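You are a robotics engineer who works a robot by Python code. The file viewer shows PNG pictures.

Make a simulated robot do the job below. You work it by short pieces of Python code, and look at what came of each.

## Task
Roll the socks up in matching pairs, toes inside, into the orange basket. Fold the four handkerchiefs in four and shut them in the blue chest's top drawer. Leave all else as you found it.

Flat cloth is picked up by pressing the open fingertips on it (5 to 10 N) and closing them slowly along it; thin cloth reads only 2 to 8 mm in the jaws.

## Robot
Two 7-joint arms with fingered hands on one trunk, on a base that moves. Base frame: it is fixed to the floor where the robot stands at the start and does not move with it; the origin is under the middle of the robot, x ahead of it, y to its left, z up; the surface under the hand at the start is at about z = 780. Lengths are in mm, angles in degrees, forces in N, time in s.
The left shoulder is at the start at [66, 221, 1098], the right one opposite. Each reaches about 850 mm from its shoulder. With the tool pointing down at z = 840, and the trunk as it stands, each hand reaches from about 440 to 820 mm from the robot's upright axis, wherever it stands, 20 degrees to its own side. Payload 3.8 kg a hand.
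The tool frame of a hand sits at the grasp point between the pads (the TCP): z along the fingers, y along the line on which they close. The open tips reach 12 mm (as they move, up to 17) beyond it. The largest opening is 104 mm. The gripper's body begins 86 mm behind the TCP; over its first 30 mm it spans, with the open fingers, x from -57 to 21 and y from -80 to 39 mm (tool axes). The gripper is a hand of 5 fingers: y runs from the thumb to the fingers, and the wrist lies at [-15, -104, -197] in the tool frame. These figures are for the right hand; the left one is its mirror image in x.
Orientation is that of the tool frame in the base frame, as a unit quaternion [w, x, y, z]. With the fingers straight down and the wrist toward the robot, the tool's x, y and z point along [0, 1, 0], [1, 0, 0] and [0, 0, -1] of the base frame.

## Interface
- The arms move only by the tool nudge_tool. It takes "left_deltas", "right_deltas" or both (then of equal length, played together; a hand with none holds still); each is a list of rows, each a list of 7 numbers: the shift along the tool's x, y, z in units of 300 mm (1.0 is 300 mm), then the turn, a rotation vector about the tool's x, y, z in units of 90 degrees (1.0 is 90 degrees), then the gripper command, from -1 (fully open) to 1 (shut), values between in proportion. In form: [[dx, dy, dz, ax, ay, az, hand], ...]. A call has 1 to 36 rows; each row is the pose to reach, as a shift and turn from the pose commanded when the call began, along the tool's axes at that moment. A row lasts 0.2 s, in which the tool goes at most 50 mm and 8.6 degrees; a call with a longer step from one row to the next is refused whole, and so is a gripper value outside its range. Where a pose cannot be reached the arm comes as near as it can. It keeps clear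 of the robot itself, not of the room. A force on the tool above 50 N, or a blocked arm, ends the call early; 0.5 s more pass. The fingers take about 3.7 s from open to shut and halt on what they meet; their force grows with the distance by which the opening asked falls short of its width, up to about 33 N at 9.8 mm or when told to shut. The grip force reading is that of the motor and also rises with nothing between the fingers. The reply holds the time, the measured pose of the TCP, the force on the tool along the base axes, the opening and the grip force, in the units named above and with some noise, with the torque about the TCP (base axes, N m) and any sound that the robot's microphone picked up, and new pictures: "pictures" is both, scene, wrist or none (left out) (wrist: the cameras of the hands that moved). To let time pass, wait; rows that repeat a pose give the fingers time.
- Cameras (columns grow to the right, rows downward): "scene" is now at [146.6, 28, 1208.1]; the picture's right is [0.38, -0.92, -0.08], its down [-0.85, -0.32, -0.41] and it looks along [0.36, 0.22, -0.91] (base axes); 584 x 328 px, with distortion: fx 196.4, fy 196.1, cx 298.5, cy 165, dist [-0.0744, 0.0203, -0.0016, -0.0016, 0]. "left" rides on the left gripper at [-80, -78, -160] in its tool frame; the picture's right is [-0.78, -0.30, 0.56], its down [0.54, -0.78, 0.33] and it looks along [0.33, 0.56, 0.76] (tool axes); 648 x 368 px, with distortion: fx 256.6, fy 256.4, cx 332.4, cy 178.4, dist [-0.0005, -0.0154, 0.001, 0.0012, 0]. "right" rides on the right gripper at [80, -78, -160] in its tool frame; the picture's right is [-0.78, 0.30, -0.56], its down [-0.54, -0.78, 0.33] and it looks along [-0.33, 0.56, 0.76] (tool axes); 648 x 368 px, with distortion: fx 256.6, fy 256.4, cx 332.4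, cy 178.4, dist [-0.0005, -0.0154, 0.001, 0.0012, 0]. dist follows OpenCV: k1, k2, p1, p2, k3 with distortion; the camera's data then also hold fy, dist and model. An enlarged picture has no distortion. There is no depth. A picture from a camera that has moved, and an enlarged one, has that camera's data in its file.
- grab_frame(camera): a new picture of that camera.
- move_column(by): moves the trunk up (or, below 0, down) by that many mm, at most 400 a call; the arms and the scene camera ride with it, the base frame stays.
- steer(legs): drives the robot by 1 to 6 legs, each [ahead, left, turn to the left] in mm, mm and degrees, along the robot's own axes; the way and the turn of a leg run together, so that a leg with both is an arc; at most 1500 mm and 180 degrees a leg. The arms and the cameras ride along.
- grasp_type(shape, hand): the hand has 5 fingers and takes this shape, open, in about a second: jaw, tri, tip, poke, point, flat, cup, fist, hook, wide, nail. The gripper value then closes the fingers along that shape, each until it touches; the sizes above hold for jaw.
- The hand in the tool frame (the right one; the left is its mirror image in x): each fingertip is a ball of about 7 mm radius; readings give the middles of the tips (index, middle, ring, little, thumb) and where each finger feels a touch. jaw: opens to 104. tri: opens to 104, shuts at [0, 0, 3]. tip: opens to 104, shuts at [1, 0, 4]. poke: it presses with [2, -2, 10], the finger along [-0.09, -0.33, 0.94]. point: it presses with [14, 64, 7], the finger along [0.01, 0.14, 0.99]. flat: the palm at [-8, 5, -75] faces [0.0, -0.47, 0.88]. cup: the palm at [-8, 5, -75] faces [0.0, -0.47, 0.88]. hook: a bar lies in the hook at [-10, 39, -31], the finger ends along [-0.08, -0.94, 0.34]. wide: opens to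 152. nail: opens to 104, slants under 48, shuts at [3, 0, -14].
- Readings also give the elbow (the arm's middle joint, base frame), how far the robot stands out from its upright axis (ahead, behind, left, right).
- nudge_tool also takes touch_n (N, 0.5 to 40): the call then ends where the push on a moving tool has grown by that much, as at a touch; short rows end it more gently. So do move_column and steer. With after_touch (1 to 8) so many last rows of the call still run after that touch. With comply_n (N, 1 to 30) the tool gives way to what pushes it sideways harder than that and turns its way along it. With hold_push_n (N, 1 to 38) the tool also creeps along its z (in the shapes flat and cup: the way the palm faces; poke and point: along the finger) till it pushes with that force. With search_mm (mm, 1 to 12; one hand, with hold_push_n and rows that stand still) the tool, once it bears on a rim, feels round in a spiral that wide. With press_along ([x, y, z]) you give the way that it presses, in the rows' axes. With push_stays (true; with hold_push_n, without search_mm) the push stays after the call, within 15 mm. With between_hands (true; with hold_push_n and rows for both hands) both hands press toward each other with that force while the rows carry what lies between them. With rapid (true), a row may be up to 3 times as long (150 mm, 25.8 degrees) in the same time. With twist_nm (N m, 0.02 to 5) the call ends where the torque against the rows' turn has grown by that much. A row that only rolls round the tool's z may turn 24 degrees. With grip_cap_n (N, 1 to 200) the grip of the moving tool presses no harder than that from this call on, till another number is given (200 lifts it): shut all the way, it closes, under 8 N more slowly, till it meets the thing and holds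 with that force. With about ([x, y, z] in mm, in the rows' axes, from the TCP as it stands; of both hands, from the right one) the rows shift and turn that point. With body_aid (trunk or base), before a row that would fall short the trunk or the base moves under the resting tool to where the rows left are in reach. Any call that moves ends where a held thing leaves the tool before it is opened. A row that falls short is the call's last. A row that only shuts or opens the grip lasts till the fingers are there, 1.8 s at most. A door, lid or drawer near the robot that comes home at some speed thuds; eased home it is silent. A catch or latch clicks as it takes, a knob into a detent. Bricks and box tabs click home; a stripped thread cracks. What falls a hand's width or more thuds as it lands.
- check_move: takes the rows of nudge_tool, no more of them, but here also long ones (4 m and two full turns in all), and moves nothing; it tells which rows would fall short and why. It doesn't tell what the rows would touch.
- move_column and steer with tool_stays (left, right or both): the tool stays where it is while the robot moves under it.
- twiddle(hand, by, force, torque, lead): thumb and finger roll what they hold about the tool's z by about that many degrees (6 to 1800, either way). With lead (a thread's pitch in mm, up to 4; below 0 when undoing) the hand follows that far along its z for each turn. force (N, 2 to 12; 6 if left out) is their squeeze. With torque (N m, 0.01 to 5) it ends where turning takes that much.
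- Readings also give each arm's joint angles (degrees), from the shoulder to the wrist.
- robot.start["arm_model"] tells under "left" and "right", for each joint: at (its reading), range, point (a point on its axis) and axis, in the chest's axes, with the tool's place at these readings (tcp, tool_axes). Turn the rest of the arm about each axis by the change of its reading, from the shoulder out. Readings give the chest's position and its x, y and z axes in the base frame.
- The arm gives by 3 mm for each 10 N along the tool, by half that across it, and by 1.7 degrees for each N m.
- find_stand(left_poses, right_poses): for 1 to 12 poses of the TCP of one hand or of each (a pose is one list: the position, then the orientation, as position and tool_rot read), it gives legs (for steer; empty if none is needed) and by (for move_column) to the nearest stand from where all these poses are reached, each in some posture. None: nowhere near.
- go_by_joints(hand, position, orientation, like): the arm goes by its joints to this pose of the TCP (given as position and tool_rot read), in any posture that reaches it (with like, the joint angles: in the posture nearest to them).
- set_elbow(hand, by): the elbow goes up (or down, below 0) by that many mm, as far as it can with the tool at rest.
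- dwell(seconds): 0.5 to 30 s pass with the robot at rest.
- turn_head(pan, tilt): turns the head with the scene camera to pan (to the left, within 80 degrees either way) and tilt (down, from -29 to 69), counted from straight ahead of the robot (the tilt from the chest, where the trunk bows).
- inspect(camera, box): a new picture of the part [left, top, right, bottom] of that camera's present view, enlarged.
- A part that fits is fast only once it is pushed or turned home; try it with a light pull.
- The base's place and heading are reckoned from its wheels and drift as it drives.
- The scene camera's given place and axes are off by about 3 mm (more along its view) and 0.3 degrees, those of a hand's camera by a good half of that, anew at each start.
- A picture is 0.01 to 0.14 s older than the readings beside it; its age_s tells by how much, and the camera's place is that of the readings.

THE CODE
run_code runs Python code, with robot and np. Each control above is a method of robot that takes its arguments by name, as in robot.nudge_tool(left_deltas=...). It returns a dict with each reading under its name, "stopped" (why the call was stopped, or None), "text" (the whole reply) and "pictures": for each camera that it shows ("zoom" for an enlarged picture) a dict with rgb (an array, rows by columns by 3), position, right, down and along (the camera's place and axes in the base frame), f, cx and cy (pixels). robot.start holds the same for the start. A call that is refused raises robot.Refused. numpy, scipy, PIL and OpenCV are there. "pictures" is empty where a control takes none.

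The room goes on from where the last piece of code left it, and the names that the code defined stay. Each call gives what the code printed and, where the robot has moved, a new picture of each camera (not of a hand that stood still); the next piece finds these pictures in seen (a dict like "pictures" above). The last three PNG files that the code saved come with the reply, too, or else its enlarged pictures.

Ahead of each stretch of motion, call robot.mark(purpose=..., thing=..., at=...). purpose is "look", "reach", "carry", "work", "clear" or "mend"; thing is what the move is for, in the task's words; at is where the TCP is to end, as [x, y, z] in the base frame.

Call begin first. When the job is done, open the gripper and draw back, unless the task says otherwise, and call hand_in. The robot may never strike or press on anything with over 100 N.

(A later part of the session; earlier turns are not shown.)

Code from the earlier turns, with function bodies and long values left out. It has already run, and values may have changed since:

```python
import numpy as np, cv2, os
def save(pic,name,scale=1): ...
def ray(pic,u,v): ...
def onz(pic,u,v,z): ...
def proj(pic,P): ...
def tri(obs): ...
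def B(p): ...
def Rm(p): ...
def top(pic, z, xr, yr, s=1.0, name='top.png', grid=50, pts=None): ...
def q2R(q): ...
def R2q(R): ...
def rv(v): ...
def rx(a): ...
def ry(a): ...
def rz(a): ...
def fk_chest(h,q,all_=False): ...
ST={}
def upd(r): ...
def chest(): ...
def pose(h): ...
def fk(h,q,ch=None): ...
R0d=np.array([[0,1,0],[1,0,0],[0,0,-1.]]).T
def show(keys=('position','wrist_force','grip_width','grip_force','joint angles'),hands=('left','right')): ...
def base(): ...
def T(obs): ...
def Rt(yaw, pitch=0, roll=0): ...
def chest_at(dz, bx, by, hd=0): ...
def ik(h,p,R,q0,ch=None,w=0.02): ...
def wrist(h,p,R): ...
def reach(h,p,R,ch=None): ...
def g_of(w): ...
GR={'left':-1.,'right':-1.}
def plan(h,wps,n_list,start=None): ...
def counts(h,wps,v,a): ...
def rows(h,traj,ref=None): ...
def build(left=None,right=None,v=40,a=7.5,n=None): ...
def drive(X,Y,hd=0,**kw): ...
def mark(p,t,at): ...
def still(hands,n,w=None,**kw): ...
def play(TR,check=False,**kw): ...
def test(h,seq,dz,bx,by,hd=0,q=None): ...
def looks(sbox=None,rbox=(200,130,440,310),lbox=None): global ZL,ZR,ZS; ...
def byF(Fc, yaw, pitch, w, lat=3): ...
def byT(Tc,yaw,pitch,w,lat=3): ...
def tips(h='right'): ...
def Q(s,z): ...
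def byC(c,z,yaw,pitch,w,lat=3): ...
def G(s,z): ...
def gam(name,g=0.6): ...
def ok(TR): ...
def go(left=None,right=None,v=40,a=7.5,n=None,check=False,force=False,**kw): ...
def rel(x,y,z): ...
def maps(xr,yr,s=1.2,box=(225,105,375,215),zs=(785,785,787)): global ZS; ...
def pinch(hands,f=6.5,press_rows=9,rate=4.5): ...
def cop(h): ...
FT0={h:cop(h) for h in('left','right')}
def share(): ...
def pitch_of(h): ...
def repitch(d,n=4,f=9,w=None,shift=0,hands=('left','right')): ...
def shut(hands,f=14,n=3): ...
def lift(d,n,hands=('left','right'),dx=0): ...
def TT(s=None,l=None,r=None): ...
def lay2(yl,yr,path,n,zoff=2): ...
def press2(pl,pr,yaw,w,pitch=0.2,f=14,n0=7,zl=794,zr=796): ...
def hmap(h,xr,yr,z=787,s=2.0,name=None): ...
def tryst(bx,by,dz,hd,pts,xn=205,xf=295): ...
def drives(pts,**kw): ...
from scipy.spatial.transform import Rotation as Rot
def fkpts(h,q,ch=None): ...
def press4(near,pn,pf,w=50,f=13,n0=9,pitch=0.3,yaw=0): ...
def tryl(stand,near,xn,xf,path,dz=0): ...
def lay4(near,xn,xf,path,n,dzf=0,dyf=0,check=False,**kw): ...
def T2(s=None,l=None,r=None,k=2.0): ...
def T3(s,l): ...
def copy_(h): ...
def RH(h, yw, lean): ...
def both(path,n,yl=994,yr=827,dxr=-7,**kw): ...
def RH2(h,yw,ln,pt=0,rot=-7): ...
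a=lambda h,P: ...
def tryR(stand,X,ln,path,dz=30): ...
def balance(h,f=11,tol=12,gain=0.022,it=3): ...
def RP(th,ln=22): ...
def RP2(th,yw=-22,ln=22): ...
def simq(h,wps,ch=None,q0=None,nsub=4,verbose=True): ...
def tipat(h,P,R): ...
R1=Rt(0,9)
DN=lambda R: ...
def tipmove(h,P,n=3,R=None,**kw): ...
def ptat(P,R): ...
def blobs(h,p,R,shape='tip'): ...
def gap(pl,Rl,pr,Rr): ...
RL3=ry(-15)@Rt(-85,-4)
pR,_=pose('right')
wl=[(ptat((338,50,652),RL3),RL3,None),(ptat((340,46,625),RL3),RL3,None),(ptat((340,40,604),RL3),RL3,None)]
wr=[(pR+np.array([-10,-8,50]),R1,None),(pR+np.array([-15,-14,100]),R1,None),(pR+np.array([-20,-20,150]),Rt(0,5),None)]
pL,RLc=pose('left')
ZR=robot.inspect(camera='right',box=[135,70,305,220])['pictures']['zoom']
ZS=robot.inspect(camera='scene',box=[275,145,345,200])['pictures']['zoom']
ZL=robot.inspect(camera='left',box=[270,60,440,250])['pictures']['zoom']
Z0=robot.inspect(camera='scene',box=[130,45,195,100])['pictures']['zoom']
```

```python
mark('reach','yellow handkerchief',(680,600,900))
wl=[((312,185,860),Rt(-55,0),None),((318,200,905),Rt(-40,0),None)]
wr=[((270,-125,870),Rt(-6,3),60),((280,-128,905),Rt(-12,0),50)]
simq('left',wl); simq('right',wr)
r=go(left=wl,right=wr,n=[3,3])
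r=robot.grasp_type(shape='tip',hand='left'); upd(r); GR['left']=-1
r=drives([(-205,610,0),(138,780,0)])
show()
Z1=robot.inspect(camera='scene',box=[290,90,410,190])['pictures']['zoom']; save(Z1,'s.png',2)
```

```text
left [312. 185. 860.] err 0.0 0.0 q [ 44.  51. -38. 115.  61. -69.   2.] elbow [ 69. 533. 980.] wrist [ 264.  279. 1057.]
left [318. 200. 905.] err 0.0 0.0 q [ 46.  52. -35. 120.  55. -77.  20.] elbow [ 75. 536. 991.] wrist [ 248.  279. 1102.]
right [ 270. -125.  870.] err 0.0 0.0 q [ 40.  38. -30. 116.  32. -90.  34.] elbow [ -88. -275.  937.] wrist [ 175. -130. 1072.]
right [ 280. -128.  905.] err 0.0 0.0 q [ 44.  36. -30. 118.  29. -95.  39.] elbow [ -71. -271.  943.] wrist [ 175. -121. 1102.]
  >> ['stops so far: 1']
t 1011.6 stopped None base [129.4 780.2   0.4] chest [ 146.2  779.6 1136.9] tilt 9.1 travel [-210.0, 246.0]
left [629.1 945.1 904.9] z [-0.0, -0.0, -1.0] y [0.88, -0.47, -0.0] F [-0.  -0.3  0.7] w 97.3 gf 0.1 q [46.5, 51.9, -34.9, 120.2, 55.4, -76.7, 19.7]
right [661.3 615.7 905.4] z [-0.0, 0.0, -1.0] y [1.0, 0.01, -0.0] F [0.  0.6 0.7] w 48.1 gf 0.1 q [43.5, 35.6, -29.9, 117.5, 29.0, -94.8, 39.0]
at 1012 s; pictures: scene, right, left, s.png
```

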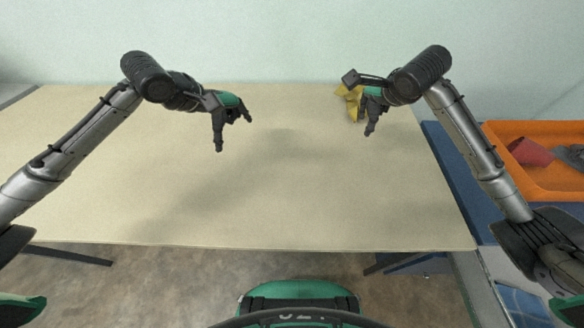

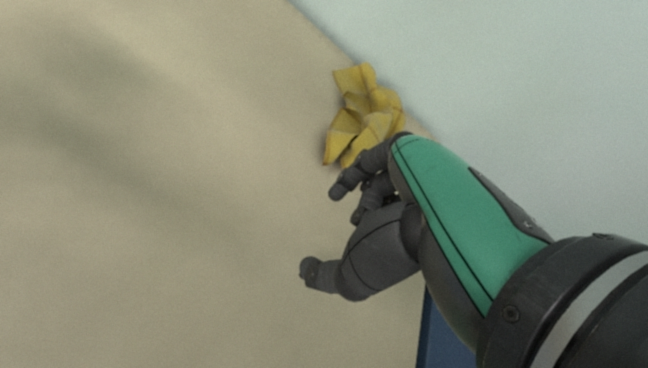

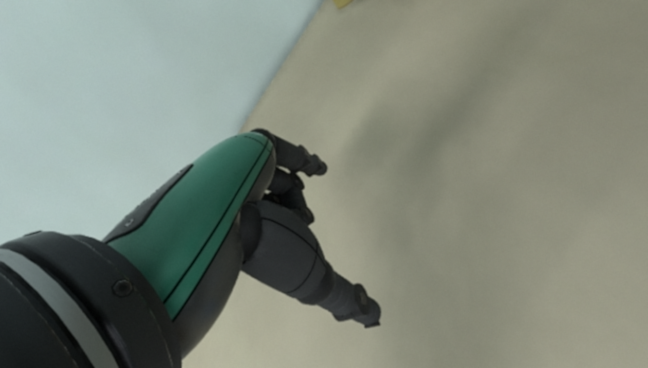

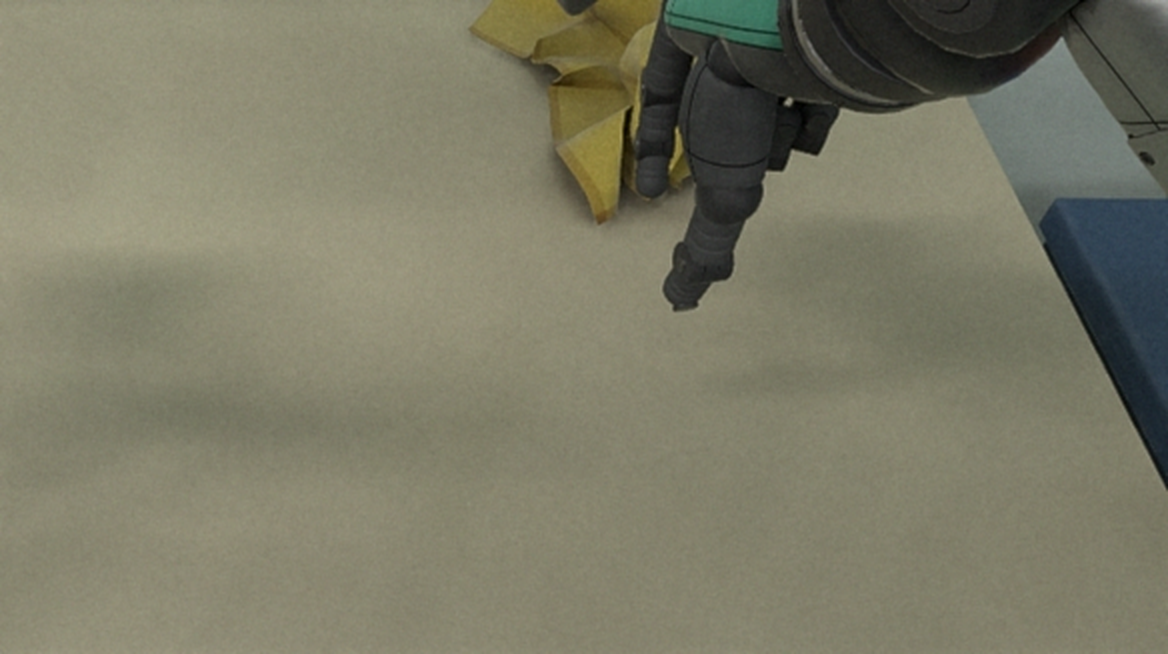

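```python
ZS=robot.inspect(camera='scene',box=[320,70,395,130])['pictures']['zoom']; save(ZS,'s.png',2)
ZR=robot.inspect(camera='right',box=[300,55,420,180])['pictures']['zoom']; save(ZR,'r.png',2)
```

```text
at 1014 s; pictures: s.png, r.png
```

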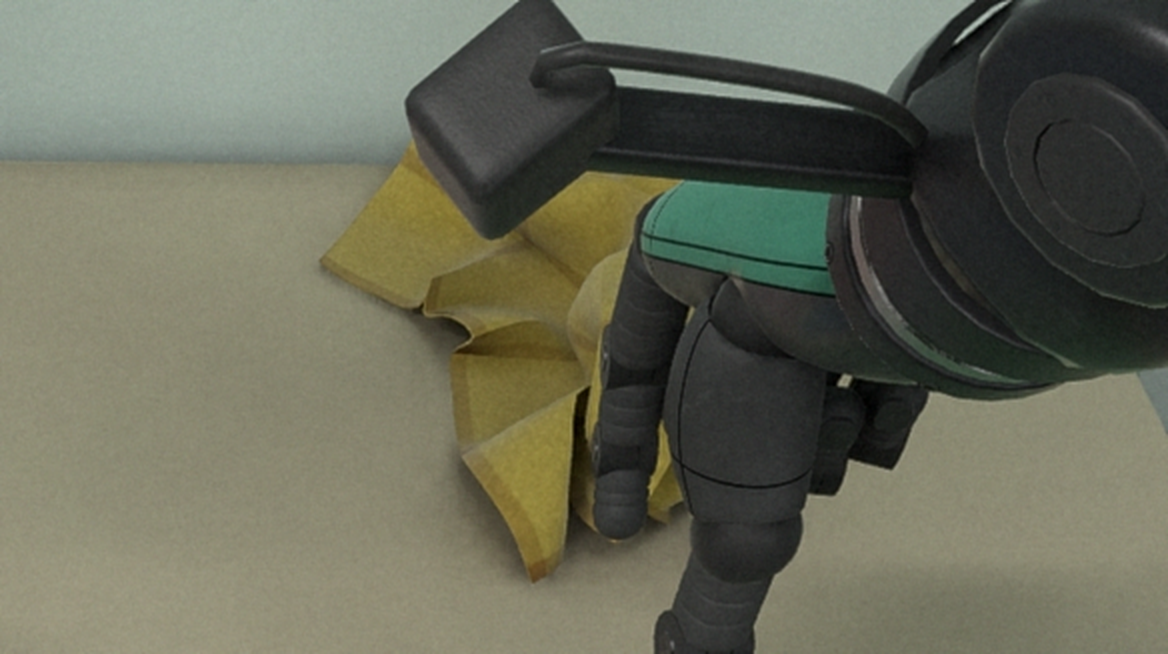

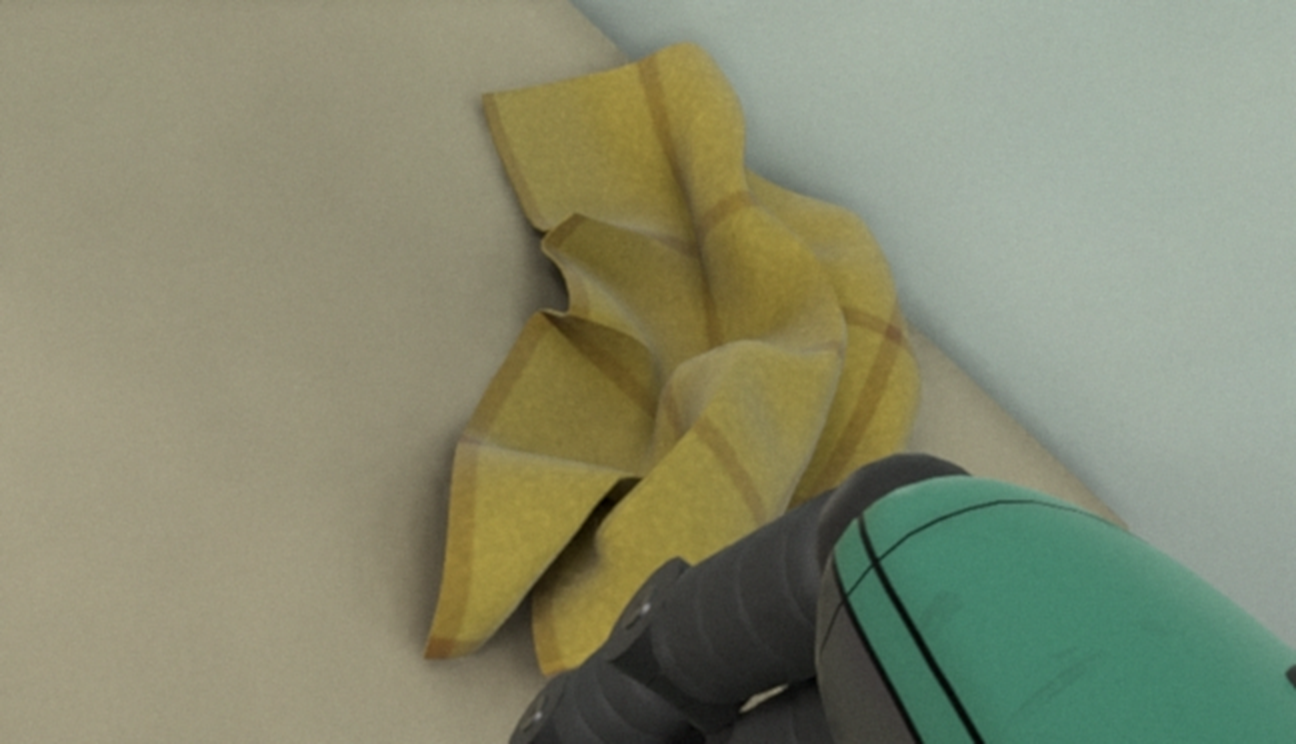

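```python
for nm,s_,r_ in [('P1',(533,583),(425,658)),('P2',(319,263),(484,95)),('k1',(462,456),(459,441)),('k2',(453,353),(539,313)),('k3',(424,314),(542,246)),('k3b',(432,280),(579,214)),('in',(577,393),(620,480)),('P1b',(560,565),(480,650))]:
    print(nm,T2(s=s_,r=r_), Rm(onz(ZS,s_[0]/2,s_[1]/2,783)).round(0),Rm(onz(ZR,r_[0]/2,r_[1]/2,784)).round(0))
```

```text
P1 ([801.0, 592.0, 783.0], [1.7, 1.7]) [801. 590. 783.] [800. 594. 784.]
P2 ([954.0, 651.0, 804.0], [2.0, 2.0]) [982. 645. 783.] [986. 648. 784.]
k1 ([860.0, 609.0, 789.0], [1.9, 1.9]) [867. 605. 783.] [865. 609. 784.]
k2 ([917.0, 604.0, 790.0], [1.8, 1.8]) [926. 600. 783.] [925. 604. 784.]
k3 ([927.0, 615.0, 800.0], [1.6, 1.6]) [950. 608. 783.] [949. 612. 784.]
k3b ([950.0, 609.0, 799.0], [1.8, 1.8]) [972. 602. 783.] [973. 605. 784.]
in ([857.0, 576.0, 817.0], [1.4, 1.4]) [903. 558. 783.] [892. 562. 784.]
P1b ([822.0, 576.0, 773.0], [0.8, 0.8]) [810. 579. 783.] [812. 581. 784.]
at 1014 s; pictures: none, as the robot has not moved
```

```python
print([Rm(onz(ZR,u/2,v/2,z)).round(0) for u,v,z in [(470,620,788),(480,600,790),(535,600,790),(545,670,790)]])
IR=np.array(ST['right_fingertips'][0],float); print(IR)
RY=Rt(0,16)
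def tat(P,R,I): return np.array(P,float)-R@I
mark('reach','yellow handkerchief: near corner',tat((819,591,790),RY,IR))
wr=[(tat((800,594,850),RY,IR),RY,None),(tat((818,592,812),RY,IR),RY,None)]
wl=[((600,1010,900),Rt(-25,0),50),((585,1040,895),Rt(-25,0),46)]
simq('right',wr+[(tat((818,592,790),RY,IR),RY),(tat((620,660,790),RY,IR),RY),(tat((580,760,790),RY,IR),RY),(tat((580,880,790),RY,IR),RY)])
r=go(left=wl,right=wr,n=[5,3])
print(tips('right')[0])
ZR=robot.inspect(camera='right',box=[280,90,420,230])['pictures']['zoom']; save(ZR,'r.png',2)
ZS=robot.inspect(camera='scene',box=[320,70,395,130])['pictures']['zoom']; save(ZS,'s.png',2)
```

```text
[array([815., 588., 788.]), array([820., 589., 790.]), array([831., 575., 790.]), array([815., 565., 790.])]
[-0.5 31.6  3.9]
right [771. 594. 862.] err 0.0 0.0 q [ 64.  21. -34.  71.  34. -91.  22.] elbow [428. 470. 989.] wrist [ 725.  580. 1081.]
right [789. 592. 824.] err 0.0 0.0 q [ 64.  19. -36.  62.  33. -84.  20.] elbow [432. 483. 988.] wrist [ 743.  578. 1043.]
right [789. 592. 802.] err 0.0 0.0 q [ 63.  18. -36.  60.  32. -81.  20.] elbow [429. 485. 982.] wrist [ 743.  578. 1021.]
right [591. 660. 802.] err 0.0 0.0 q [ 36.  31. -37. 115.  28. -99.  44.] elbow [326. 426. 909.] wrist [ 545.  646. 1021.]
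right [551. 760. 802.] err 0.0 0.0 q [  38.   18.  -48.  115.   19. -106.   54.] elbow [343. 490. 892.] wrist [ 505.  746. 1021.]
right [551. 880. 802.] err 0.0 0.0 q [  45.   -1.  -57.   97.   12. -106.   60.] elbow [370. 589. 904.] wrist [ 505.  866. 1021.]
  >> ['stops so far: 1']
[818.2 591.8 812. ]
at 1017 s; pictures: scene, right, left, r.png, s.png
```

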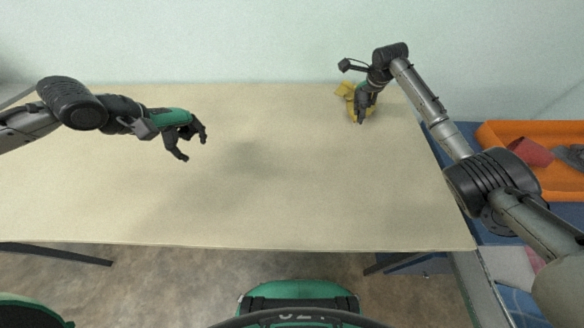

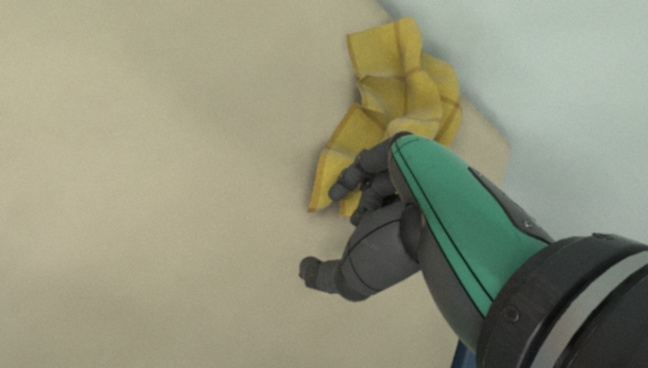

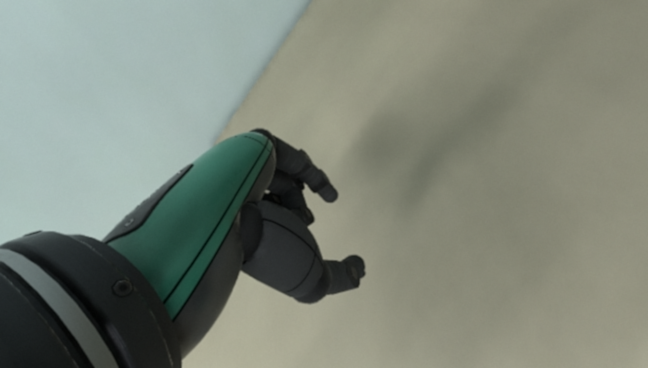

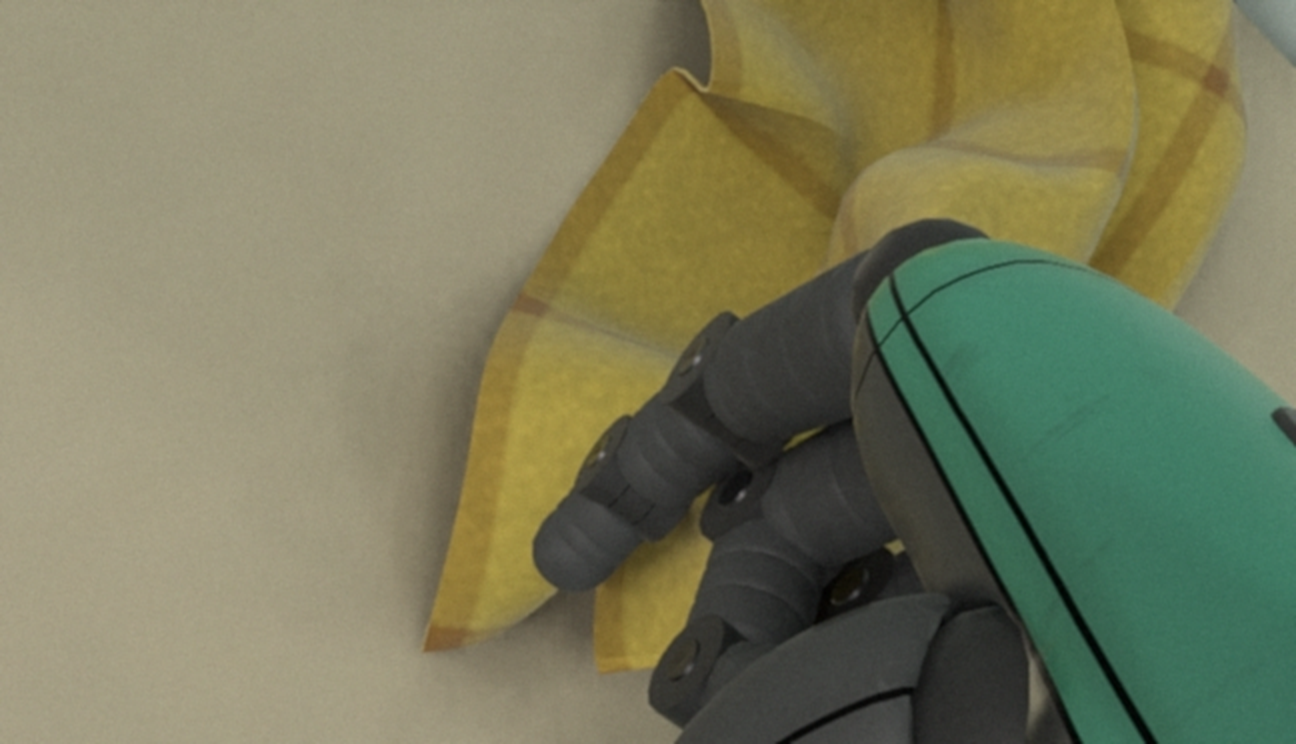

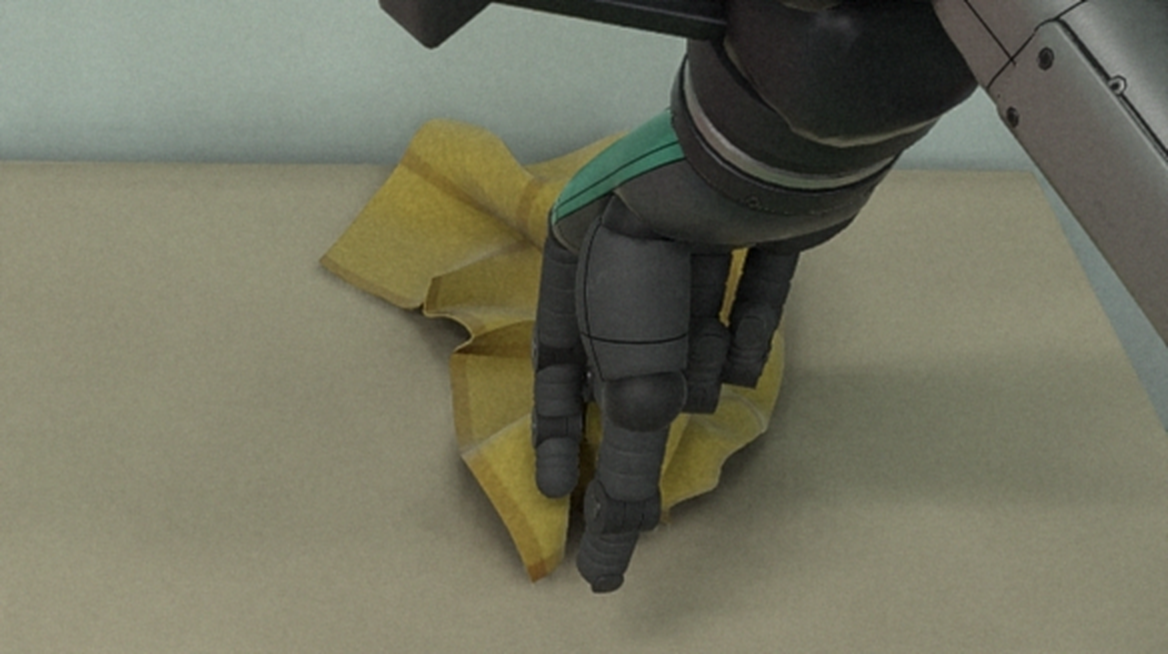

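```python
print(proj(ZR,B(np.array([[816,592,784.],[816,592,792.]])))*2, Rm(onz(ZR,423/2,651/2,784)).round(1))
FT0['right']=cop('right')
r=go(right=[(tat((817,592,791),RY,IR),RY,None)],n=[3])
r=still(['right'],3,hold_push_n=5,press_along=DN(RY))
print(tips('right')[0],copy_('right'))
mark('carry','yellow handkerchief: draw it into reach',tat((580,870,790),RY,IR))
p,R=pose('right')
r=go(right=[(p+np.array([-20,3,0]),RY,None),(p+np.array([-130,30,0]),RY,None)],n=[2,5],hold_push_n=5,press_along=DN(RY))
print(tips('right')[0],copy_('right'))
ZR=robot.inspect(camera='right',box=[240,0,540,260])['pictures']['zoom']; save(ZR,'r.png',2)
ZS=robot.inspect(camera='scene',box=[290,70,420,170])['pictures']['zoom']; save(ZS,'s.png',2)
```

```text
[[487.7 573. ]
 [507.1 571.1]] [798.4 595.8 784. ]
  >> ['right_touch: [[2.5, 32.9, 12.2], -, -, -, -]', 'stops so far: 1']
  >> ['right_touch: [[3.3, 34.0, 12.7], -, -, -, -]', 'stops so far: 1']
[818.1 592.9 792.7] (np.float64(3.0999999999999996), np.float64(23.58287833788991))
  >> ['right_touch: [[2.8, 34.1, 12.4], -, -, -, -]', 'stops so far: 1']
[689.  623.  792.7] (np.float64(4.8), np.float64(32.99611221433633))
at 1021 s; pictures: scene, right, r.png, s.png
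```

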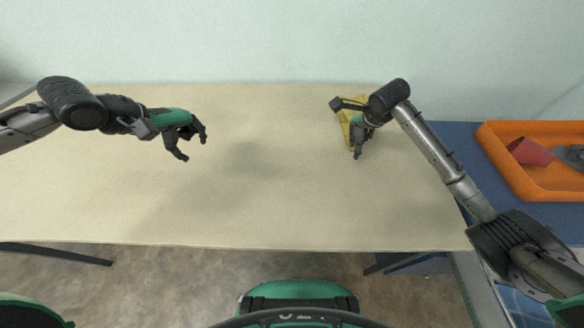

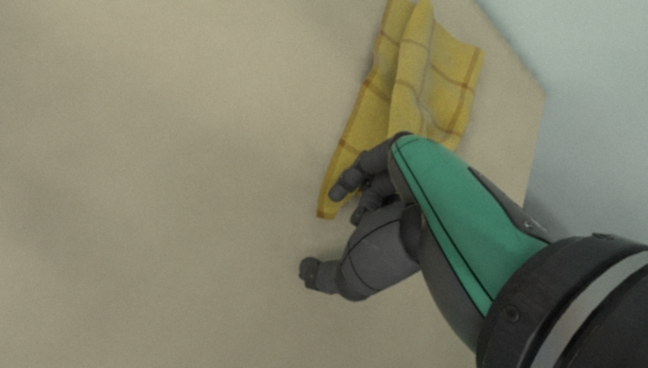

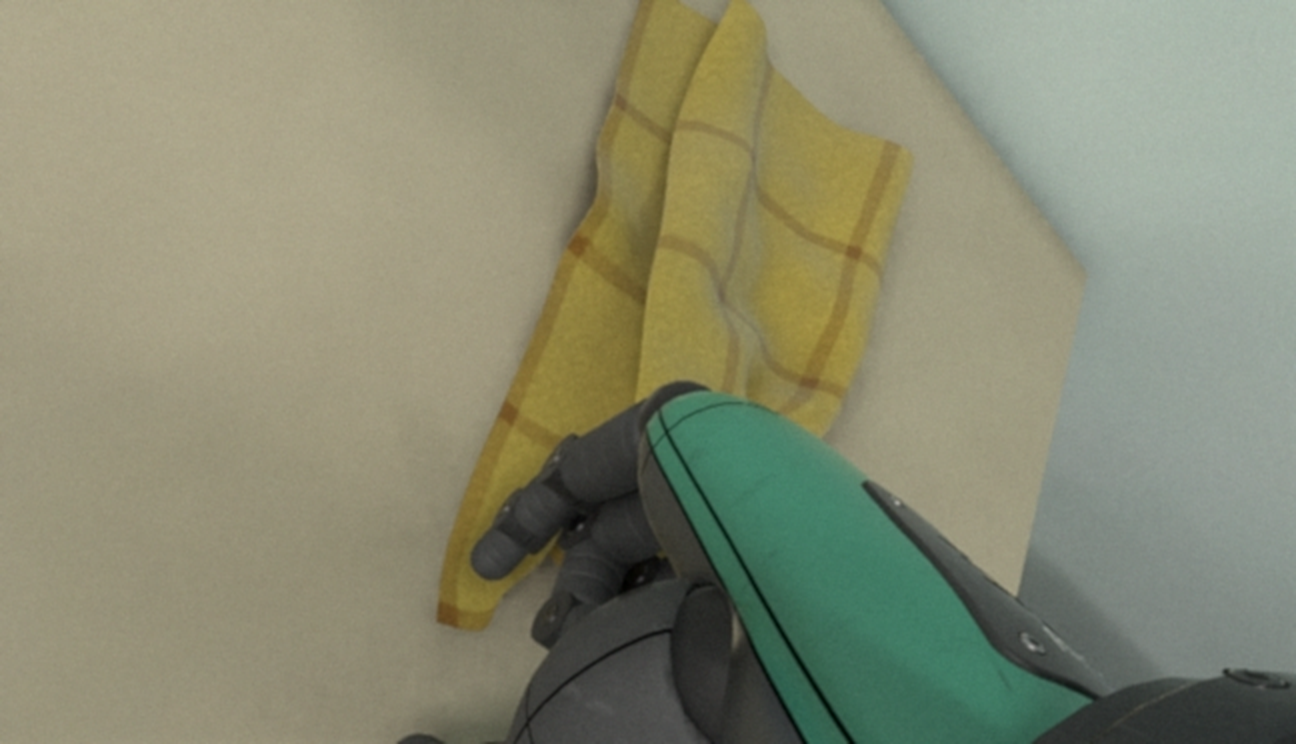

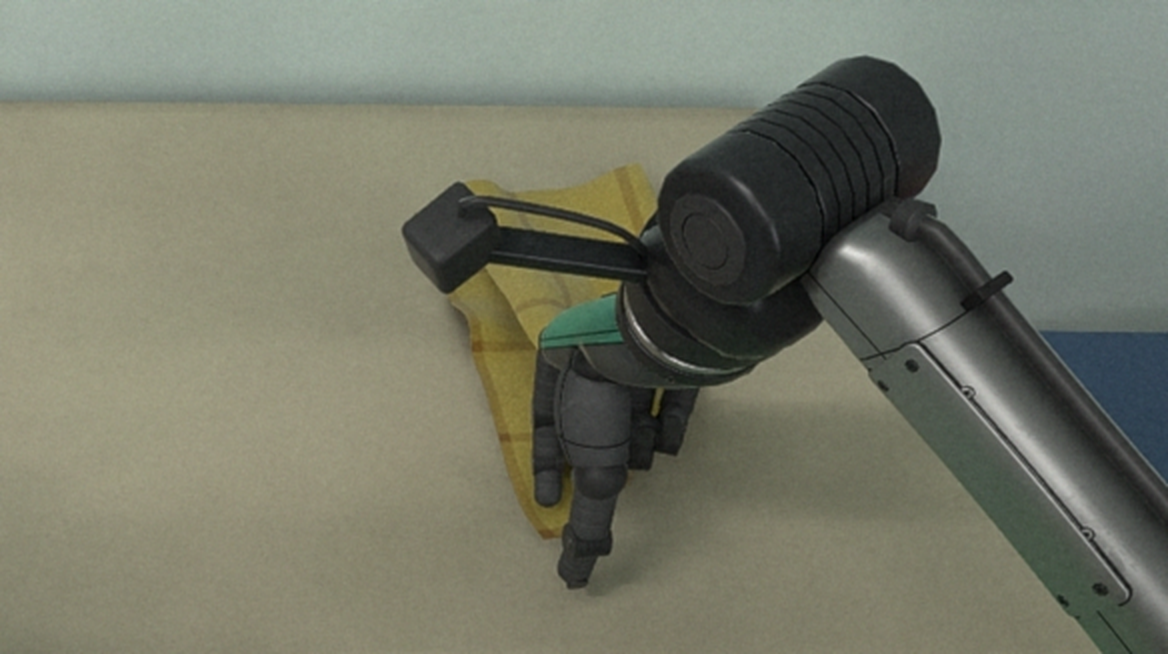

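```python
p,R=pose('right'); tp=tips('right')[0]
off=p-tp
W=[(630,660),(595,720),(580,790),(580,880)]
wr=[(np.array([x,y,tp[2]])+off,RY,None) for x,y in W]
r=go(right=wr,n=[3,3,3,4],hold_push_n=5,press_along=DN(RY))
print(tips('right')[0],copy_('right'))
s=robot.grab_frame(camera='scene')['pictures']['scene']
ZS=robot.inspect(camera='scene',box=[230,80,400,210])['pictures']['zoom']; save(ZS,'s.png',2)
rr=robot.grab_frame(camera='right')['pictures']['right']; l=robot.grab_frame(camera='left')['pictures']['left']
save(l,'l.png',2)
```

```text
>> ['right_touch: [[3.1, 33.9, 11.4], -, -, -, -]', 'stops so far: 1']
[577.8 878.8 793.7] (np.float64(5.3), np.float64(38.88544887314132))
at 1025 s; pictures: scene, right, s.png, l.png
```

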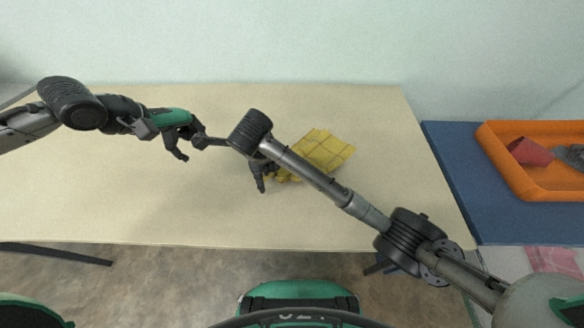

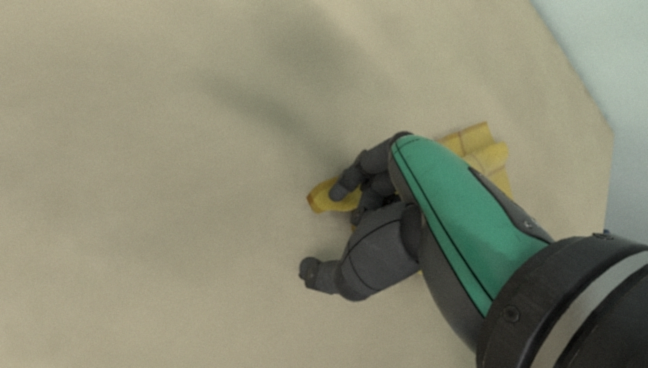

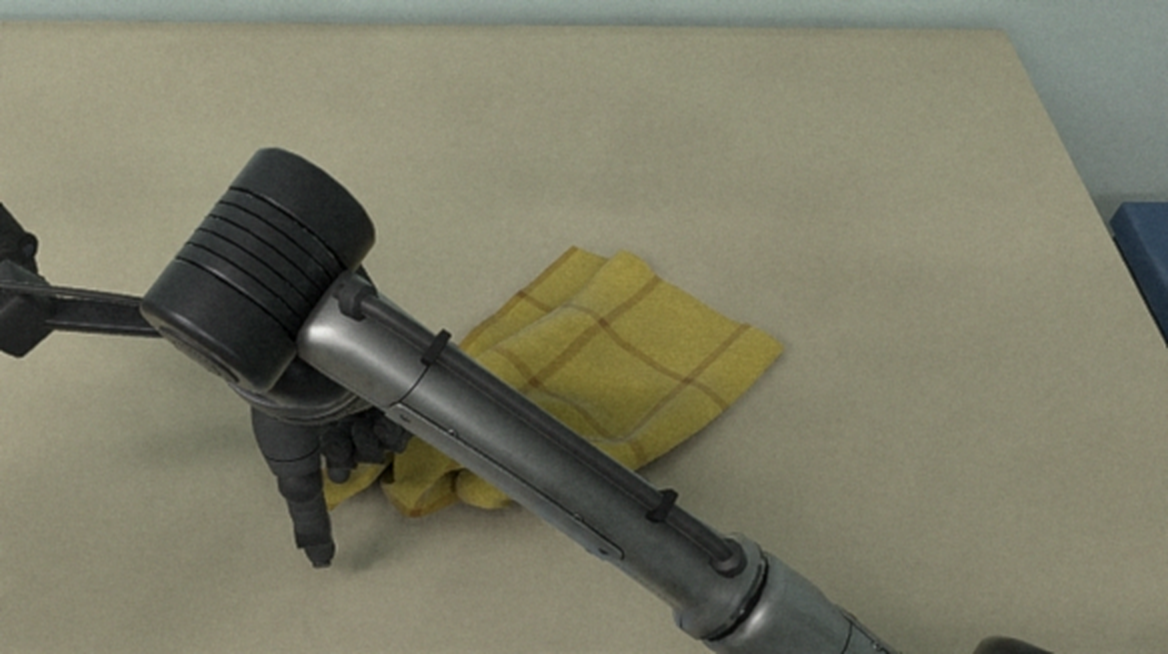

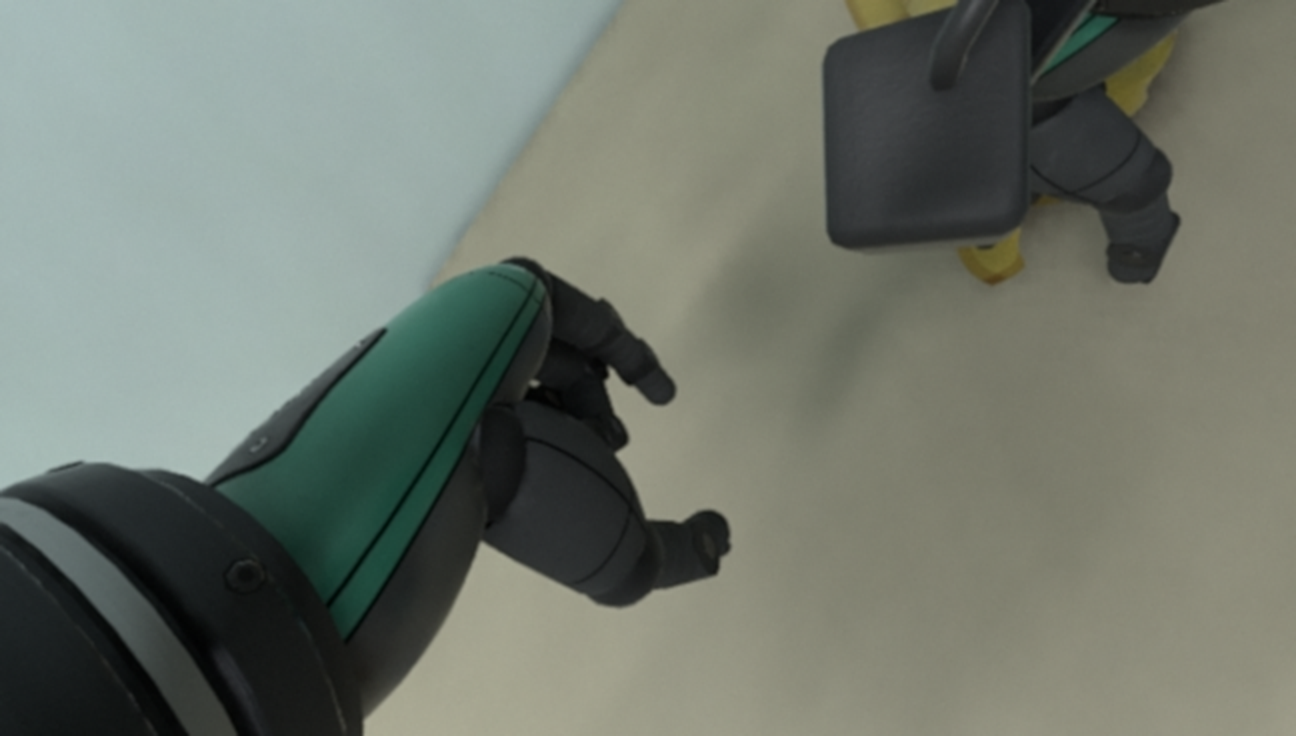

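```python
print(gap(*pose('left'),*pose('right')), ST['left_wrist_force'])
P2=Rm(onz(ZS,575/2,247/2,784)); print(P2)
mark('reach','yellow handkerchief: far corner',(P2[0]-25,P2[1],795))
p,R=pose('right')
wr=[(p+np.array([0,-8,45]),RY,None),((620,740,890),Rt(15,8),None),((680,660,885),Rt(35,0),None)]
simq('right',wr)
r=go(right=wr,n=[2,4,4])
ZS=robot.inspect(camera='scene',box=[245,105,375,205])['pictures']['zoom']; save(ZS,'s.png',2)
ZR=robot.grab_frame(camera='right')['pictures']['right']; save(ZR,'r.png',2)
ZL=robot.inspect(camera='left',box=[380,0,620,200])['pictures']['zoom']; save(ZL,'l.png',2)
```

```text
[(np.float64(32.0), 0, 0), (np.float64(44.0), 8, 0), (np.float64(52.0), 5, 0), (np.float64(55.0), 1, 0)] [0.2, -0.5, 0.4]
[774.3 730.9 784. ]
right [549. 871. 851.] err 0.0 0.0 q [  47.   -2.  -53.  102.   13. -113.   57.] elbow [378. 596. 911.] wrist [ 503.  856. 1070.]
right [620. 740. 890.] err 0.0 0.0 q [  47.   18.  -39.  113.   26. -103.   33.] elbow [380. 487. 922.] wrist [ 551.  706. 1100.]
right [680. 660. 885.] err 0.0 0.0 q [ 44.  30. -27. 106.  45. -84.   2.] elbow [358. 427. 932.] wrist [ 603.  588. 1082.]
  >> ['stops so far: 1']
at 1027 s; pictures: scene, right, s.png, r.png, l.png
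```

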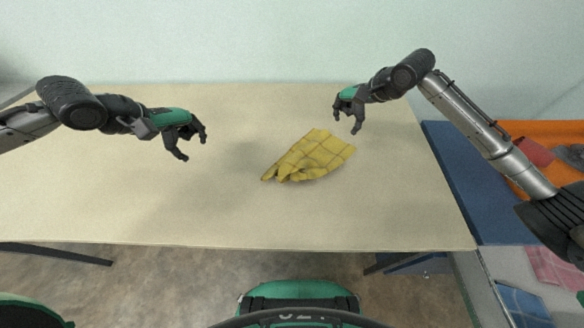

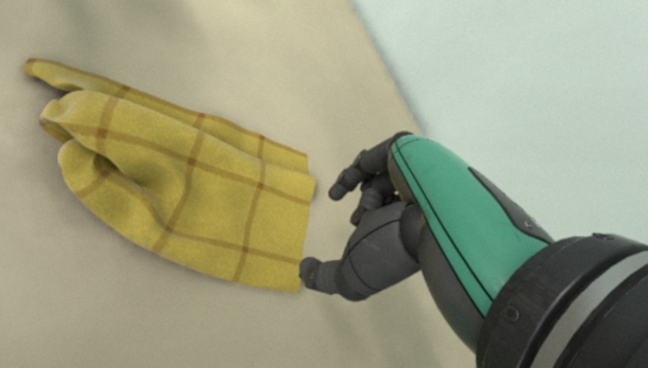

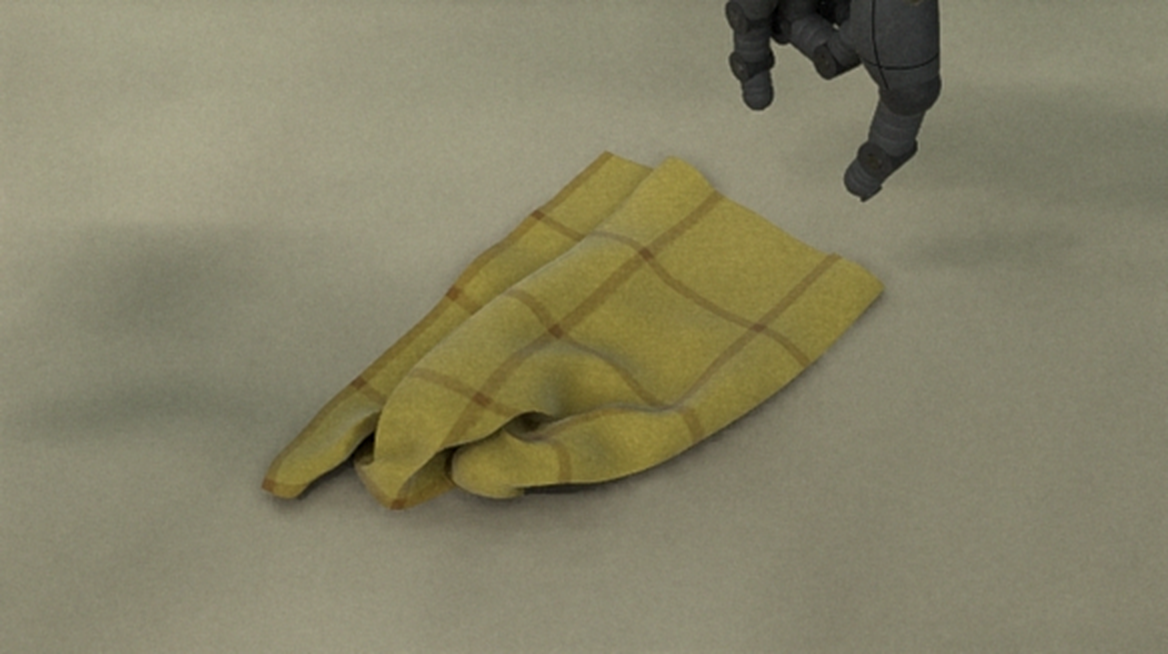

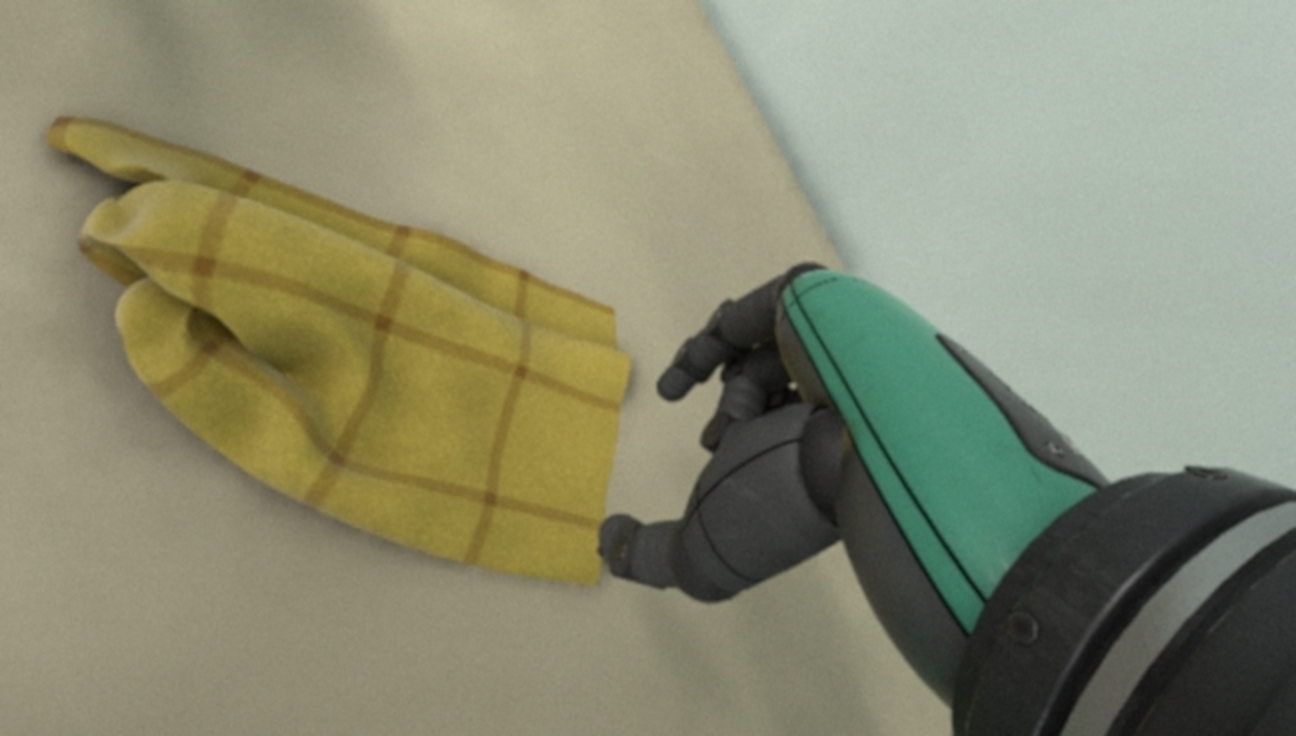

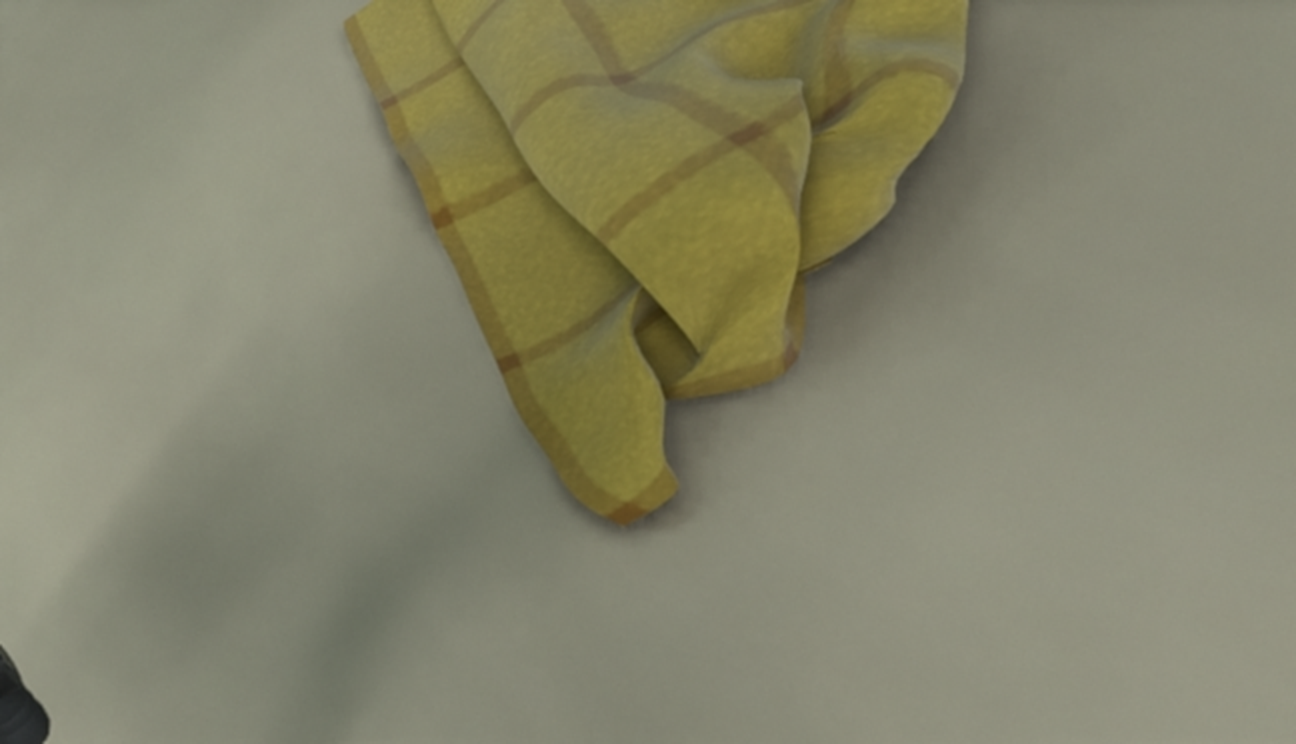

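```python
top(ZS,786,(520,820),(580,940),3,'s.png',50)
for nm,s_,l_,r_ in [('P1',(262,488),(622,527),(52,122)),('P2',(606,151),(343,22),(612,309)),('q1',(353,380),(498,365),(250,170)),('q2',(447,293),(434,222),(405,228)),('q3',(532,213),(380,103),(525,270))]:
    print(nm,T2(s_,l_,r_), Rm(onz(ZL,l_[0]/2,l_[1]/2,783)).round(0),Rm(onz(ZR,r_[0]/2,r_[1]/2,786)).round(0))
print('pleat end',T2(s=(668,157),r=(630,356)),'pleat mid',T2(s=(588,234),l=(460,50),r=(527,330)),'cone',T2(s=(297,498),l=(678,488)))
def leanR(yaw,ln,h): # lean about the pinch axis, wrist toward the robot
    R=Rt(yaw,0); ax=R[:,1]
    c=[Rot.from_rotvec(ax*np.radians(s_*ln)).as_matrix()@R for s_ in (1,-1)]
    return min(c,key=lambda M:(-M[:,2])[0])
for yaw,ln in [(142,0),(142,20),(135,20),(130,25),(135,30)]:
    R=leanR(yaw,ln,'right'); p=np.array([742,742,795.])
    print(yaw,ln,round(reach('right',p,R)), round(reach('right',p,R,chest_at(30,158,780,0))),round(reach('right',p,R,chest_at(30,129,780,20))),round(reach('right',p,R,chest_at(30,140,780,30))))
```

```text
P1 ([561.0, 890.0, 790.0], [1.3, 3.0, 2.9]) [566. 888. 783.] [558. 893. 786.]
P2 ([767.0, 736.0, 793.0], [3.0, 2.0, 2.2]) [780. 727. 783.] [770. 740. 786.]
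q1 ([620.0, 856.0, 790.0], [2.0, 2.5, 1.7]) [626. 853. 783.] [619. 860. 786.]
q2 ([672.0, 814.0, 791.0], [1.7, 1.8, 0.9]) [680. 808. 783.] [673. 817. 786.]
q3 ([721.0, 774.0, 795.0], [2.5, 1.9, 1.3]) [735. 763. 783.] [727. 779. 786.]
pleat end ([750.0, 704.0, 806.0], [1.3, 1.3]) pleat mid ([710.0, 744.0, 789.0], [0.5, 1.3, 1.8]) cone ([559.0, 874.0, 786.0], [0.1, 0.1])
142 0 673 647 600 556
142 20 626 599 554 513
135 20 612 586 541 500
130 25 590 564 520 480
135 30 591 565 522 482
at 1027 s; pictures: s.png
```

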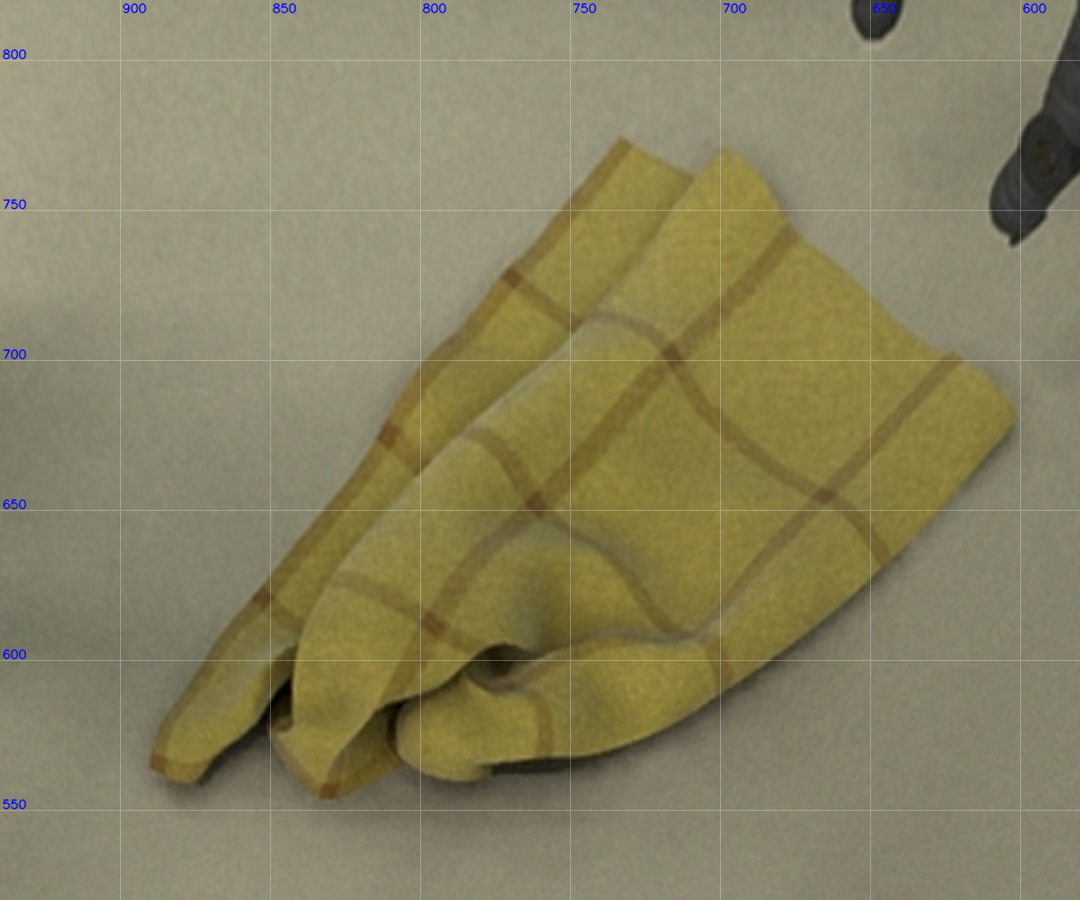

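```python
HD=15
ch=chest_at(30,132,775,HD)
def RE(h,yaw,ln,pt=0): # pinch along the hem; ln>0 leans the wrist toward the robot side
    return rz(yaw)@R0d@ry(ln if h=='left' else -ln)@rx(pt)
for h,y in (('left',-32),('right',140)): print(h,(-RE(h,y,20)[:,2]).round(2))
```

```text
left [-0.2 -0.3  0.9]
right [-0.2 -0.3  0.9]
at 1027 s; pictures: none, as the robot has not moved
```

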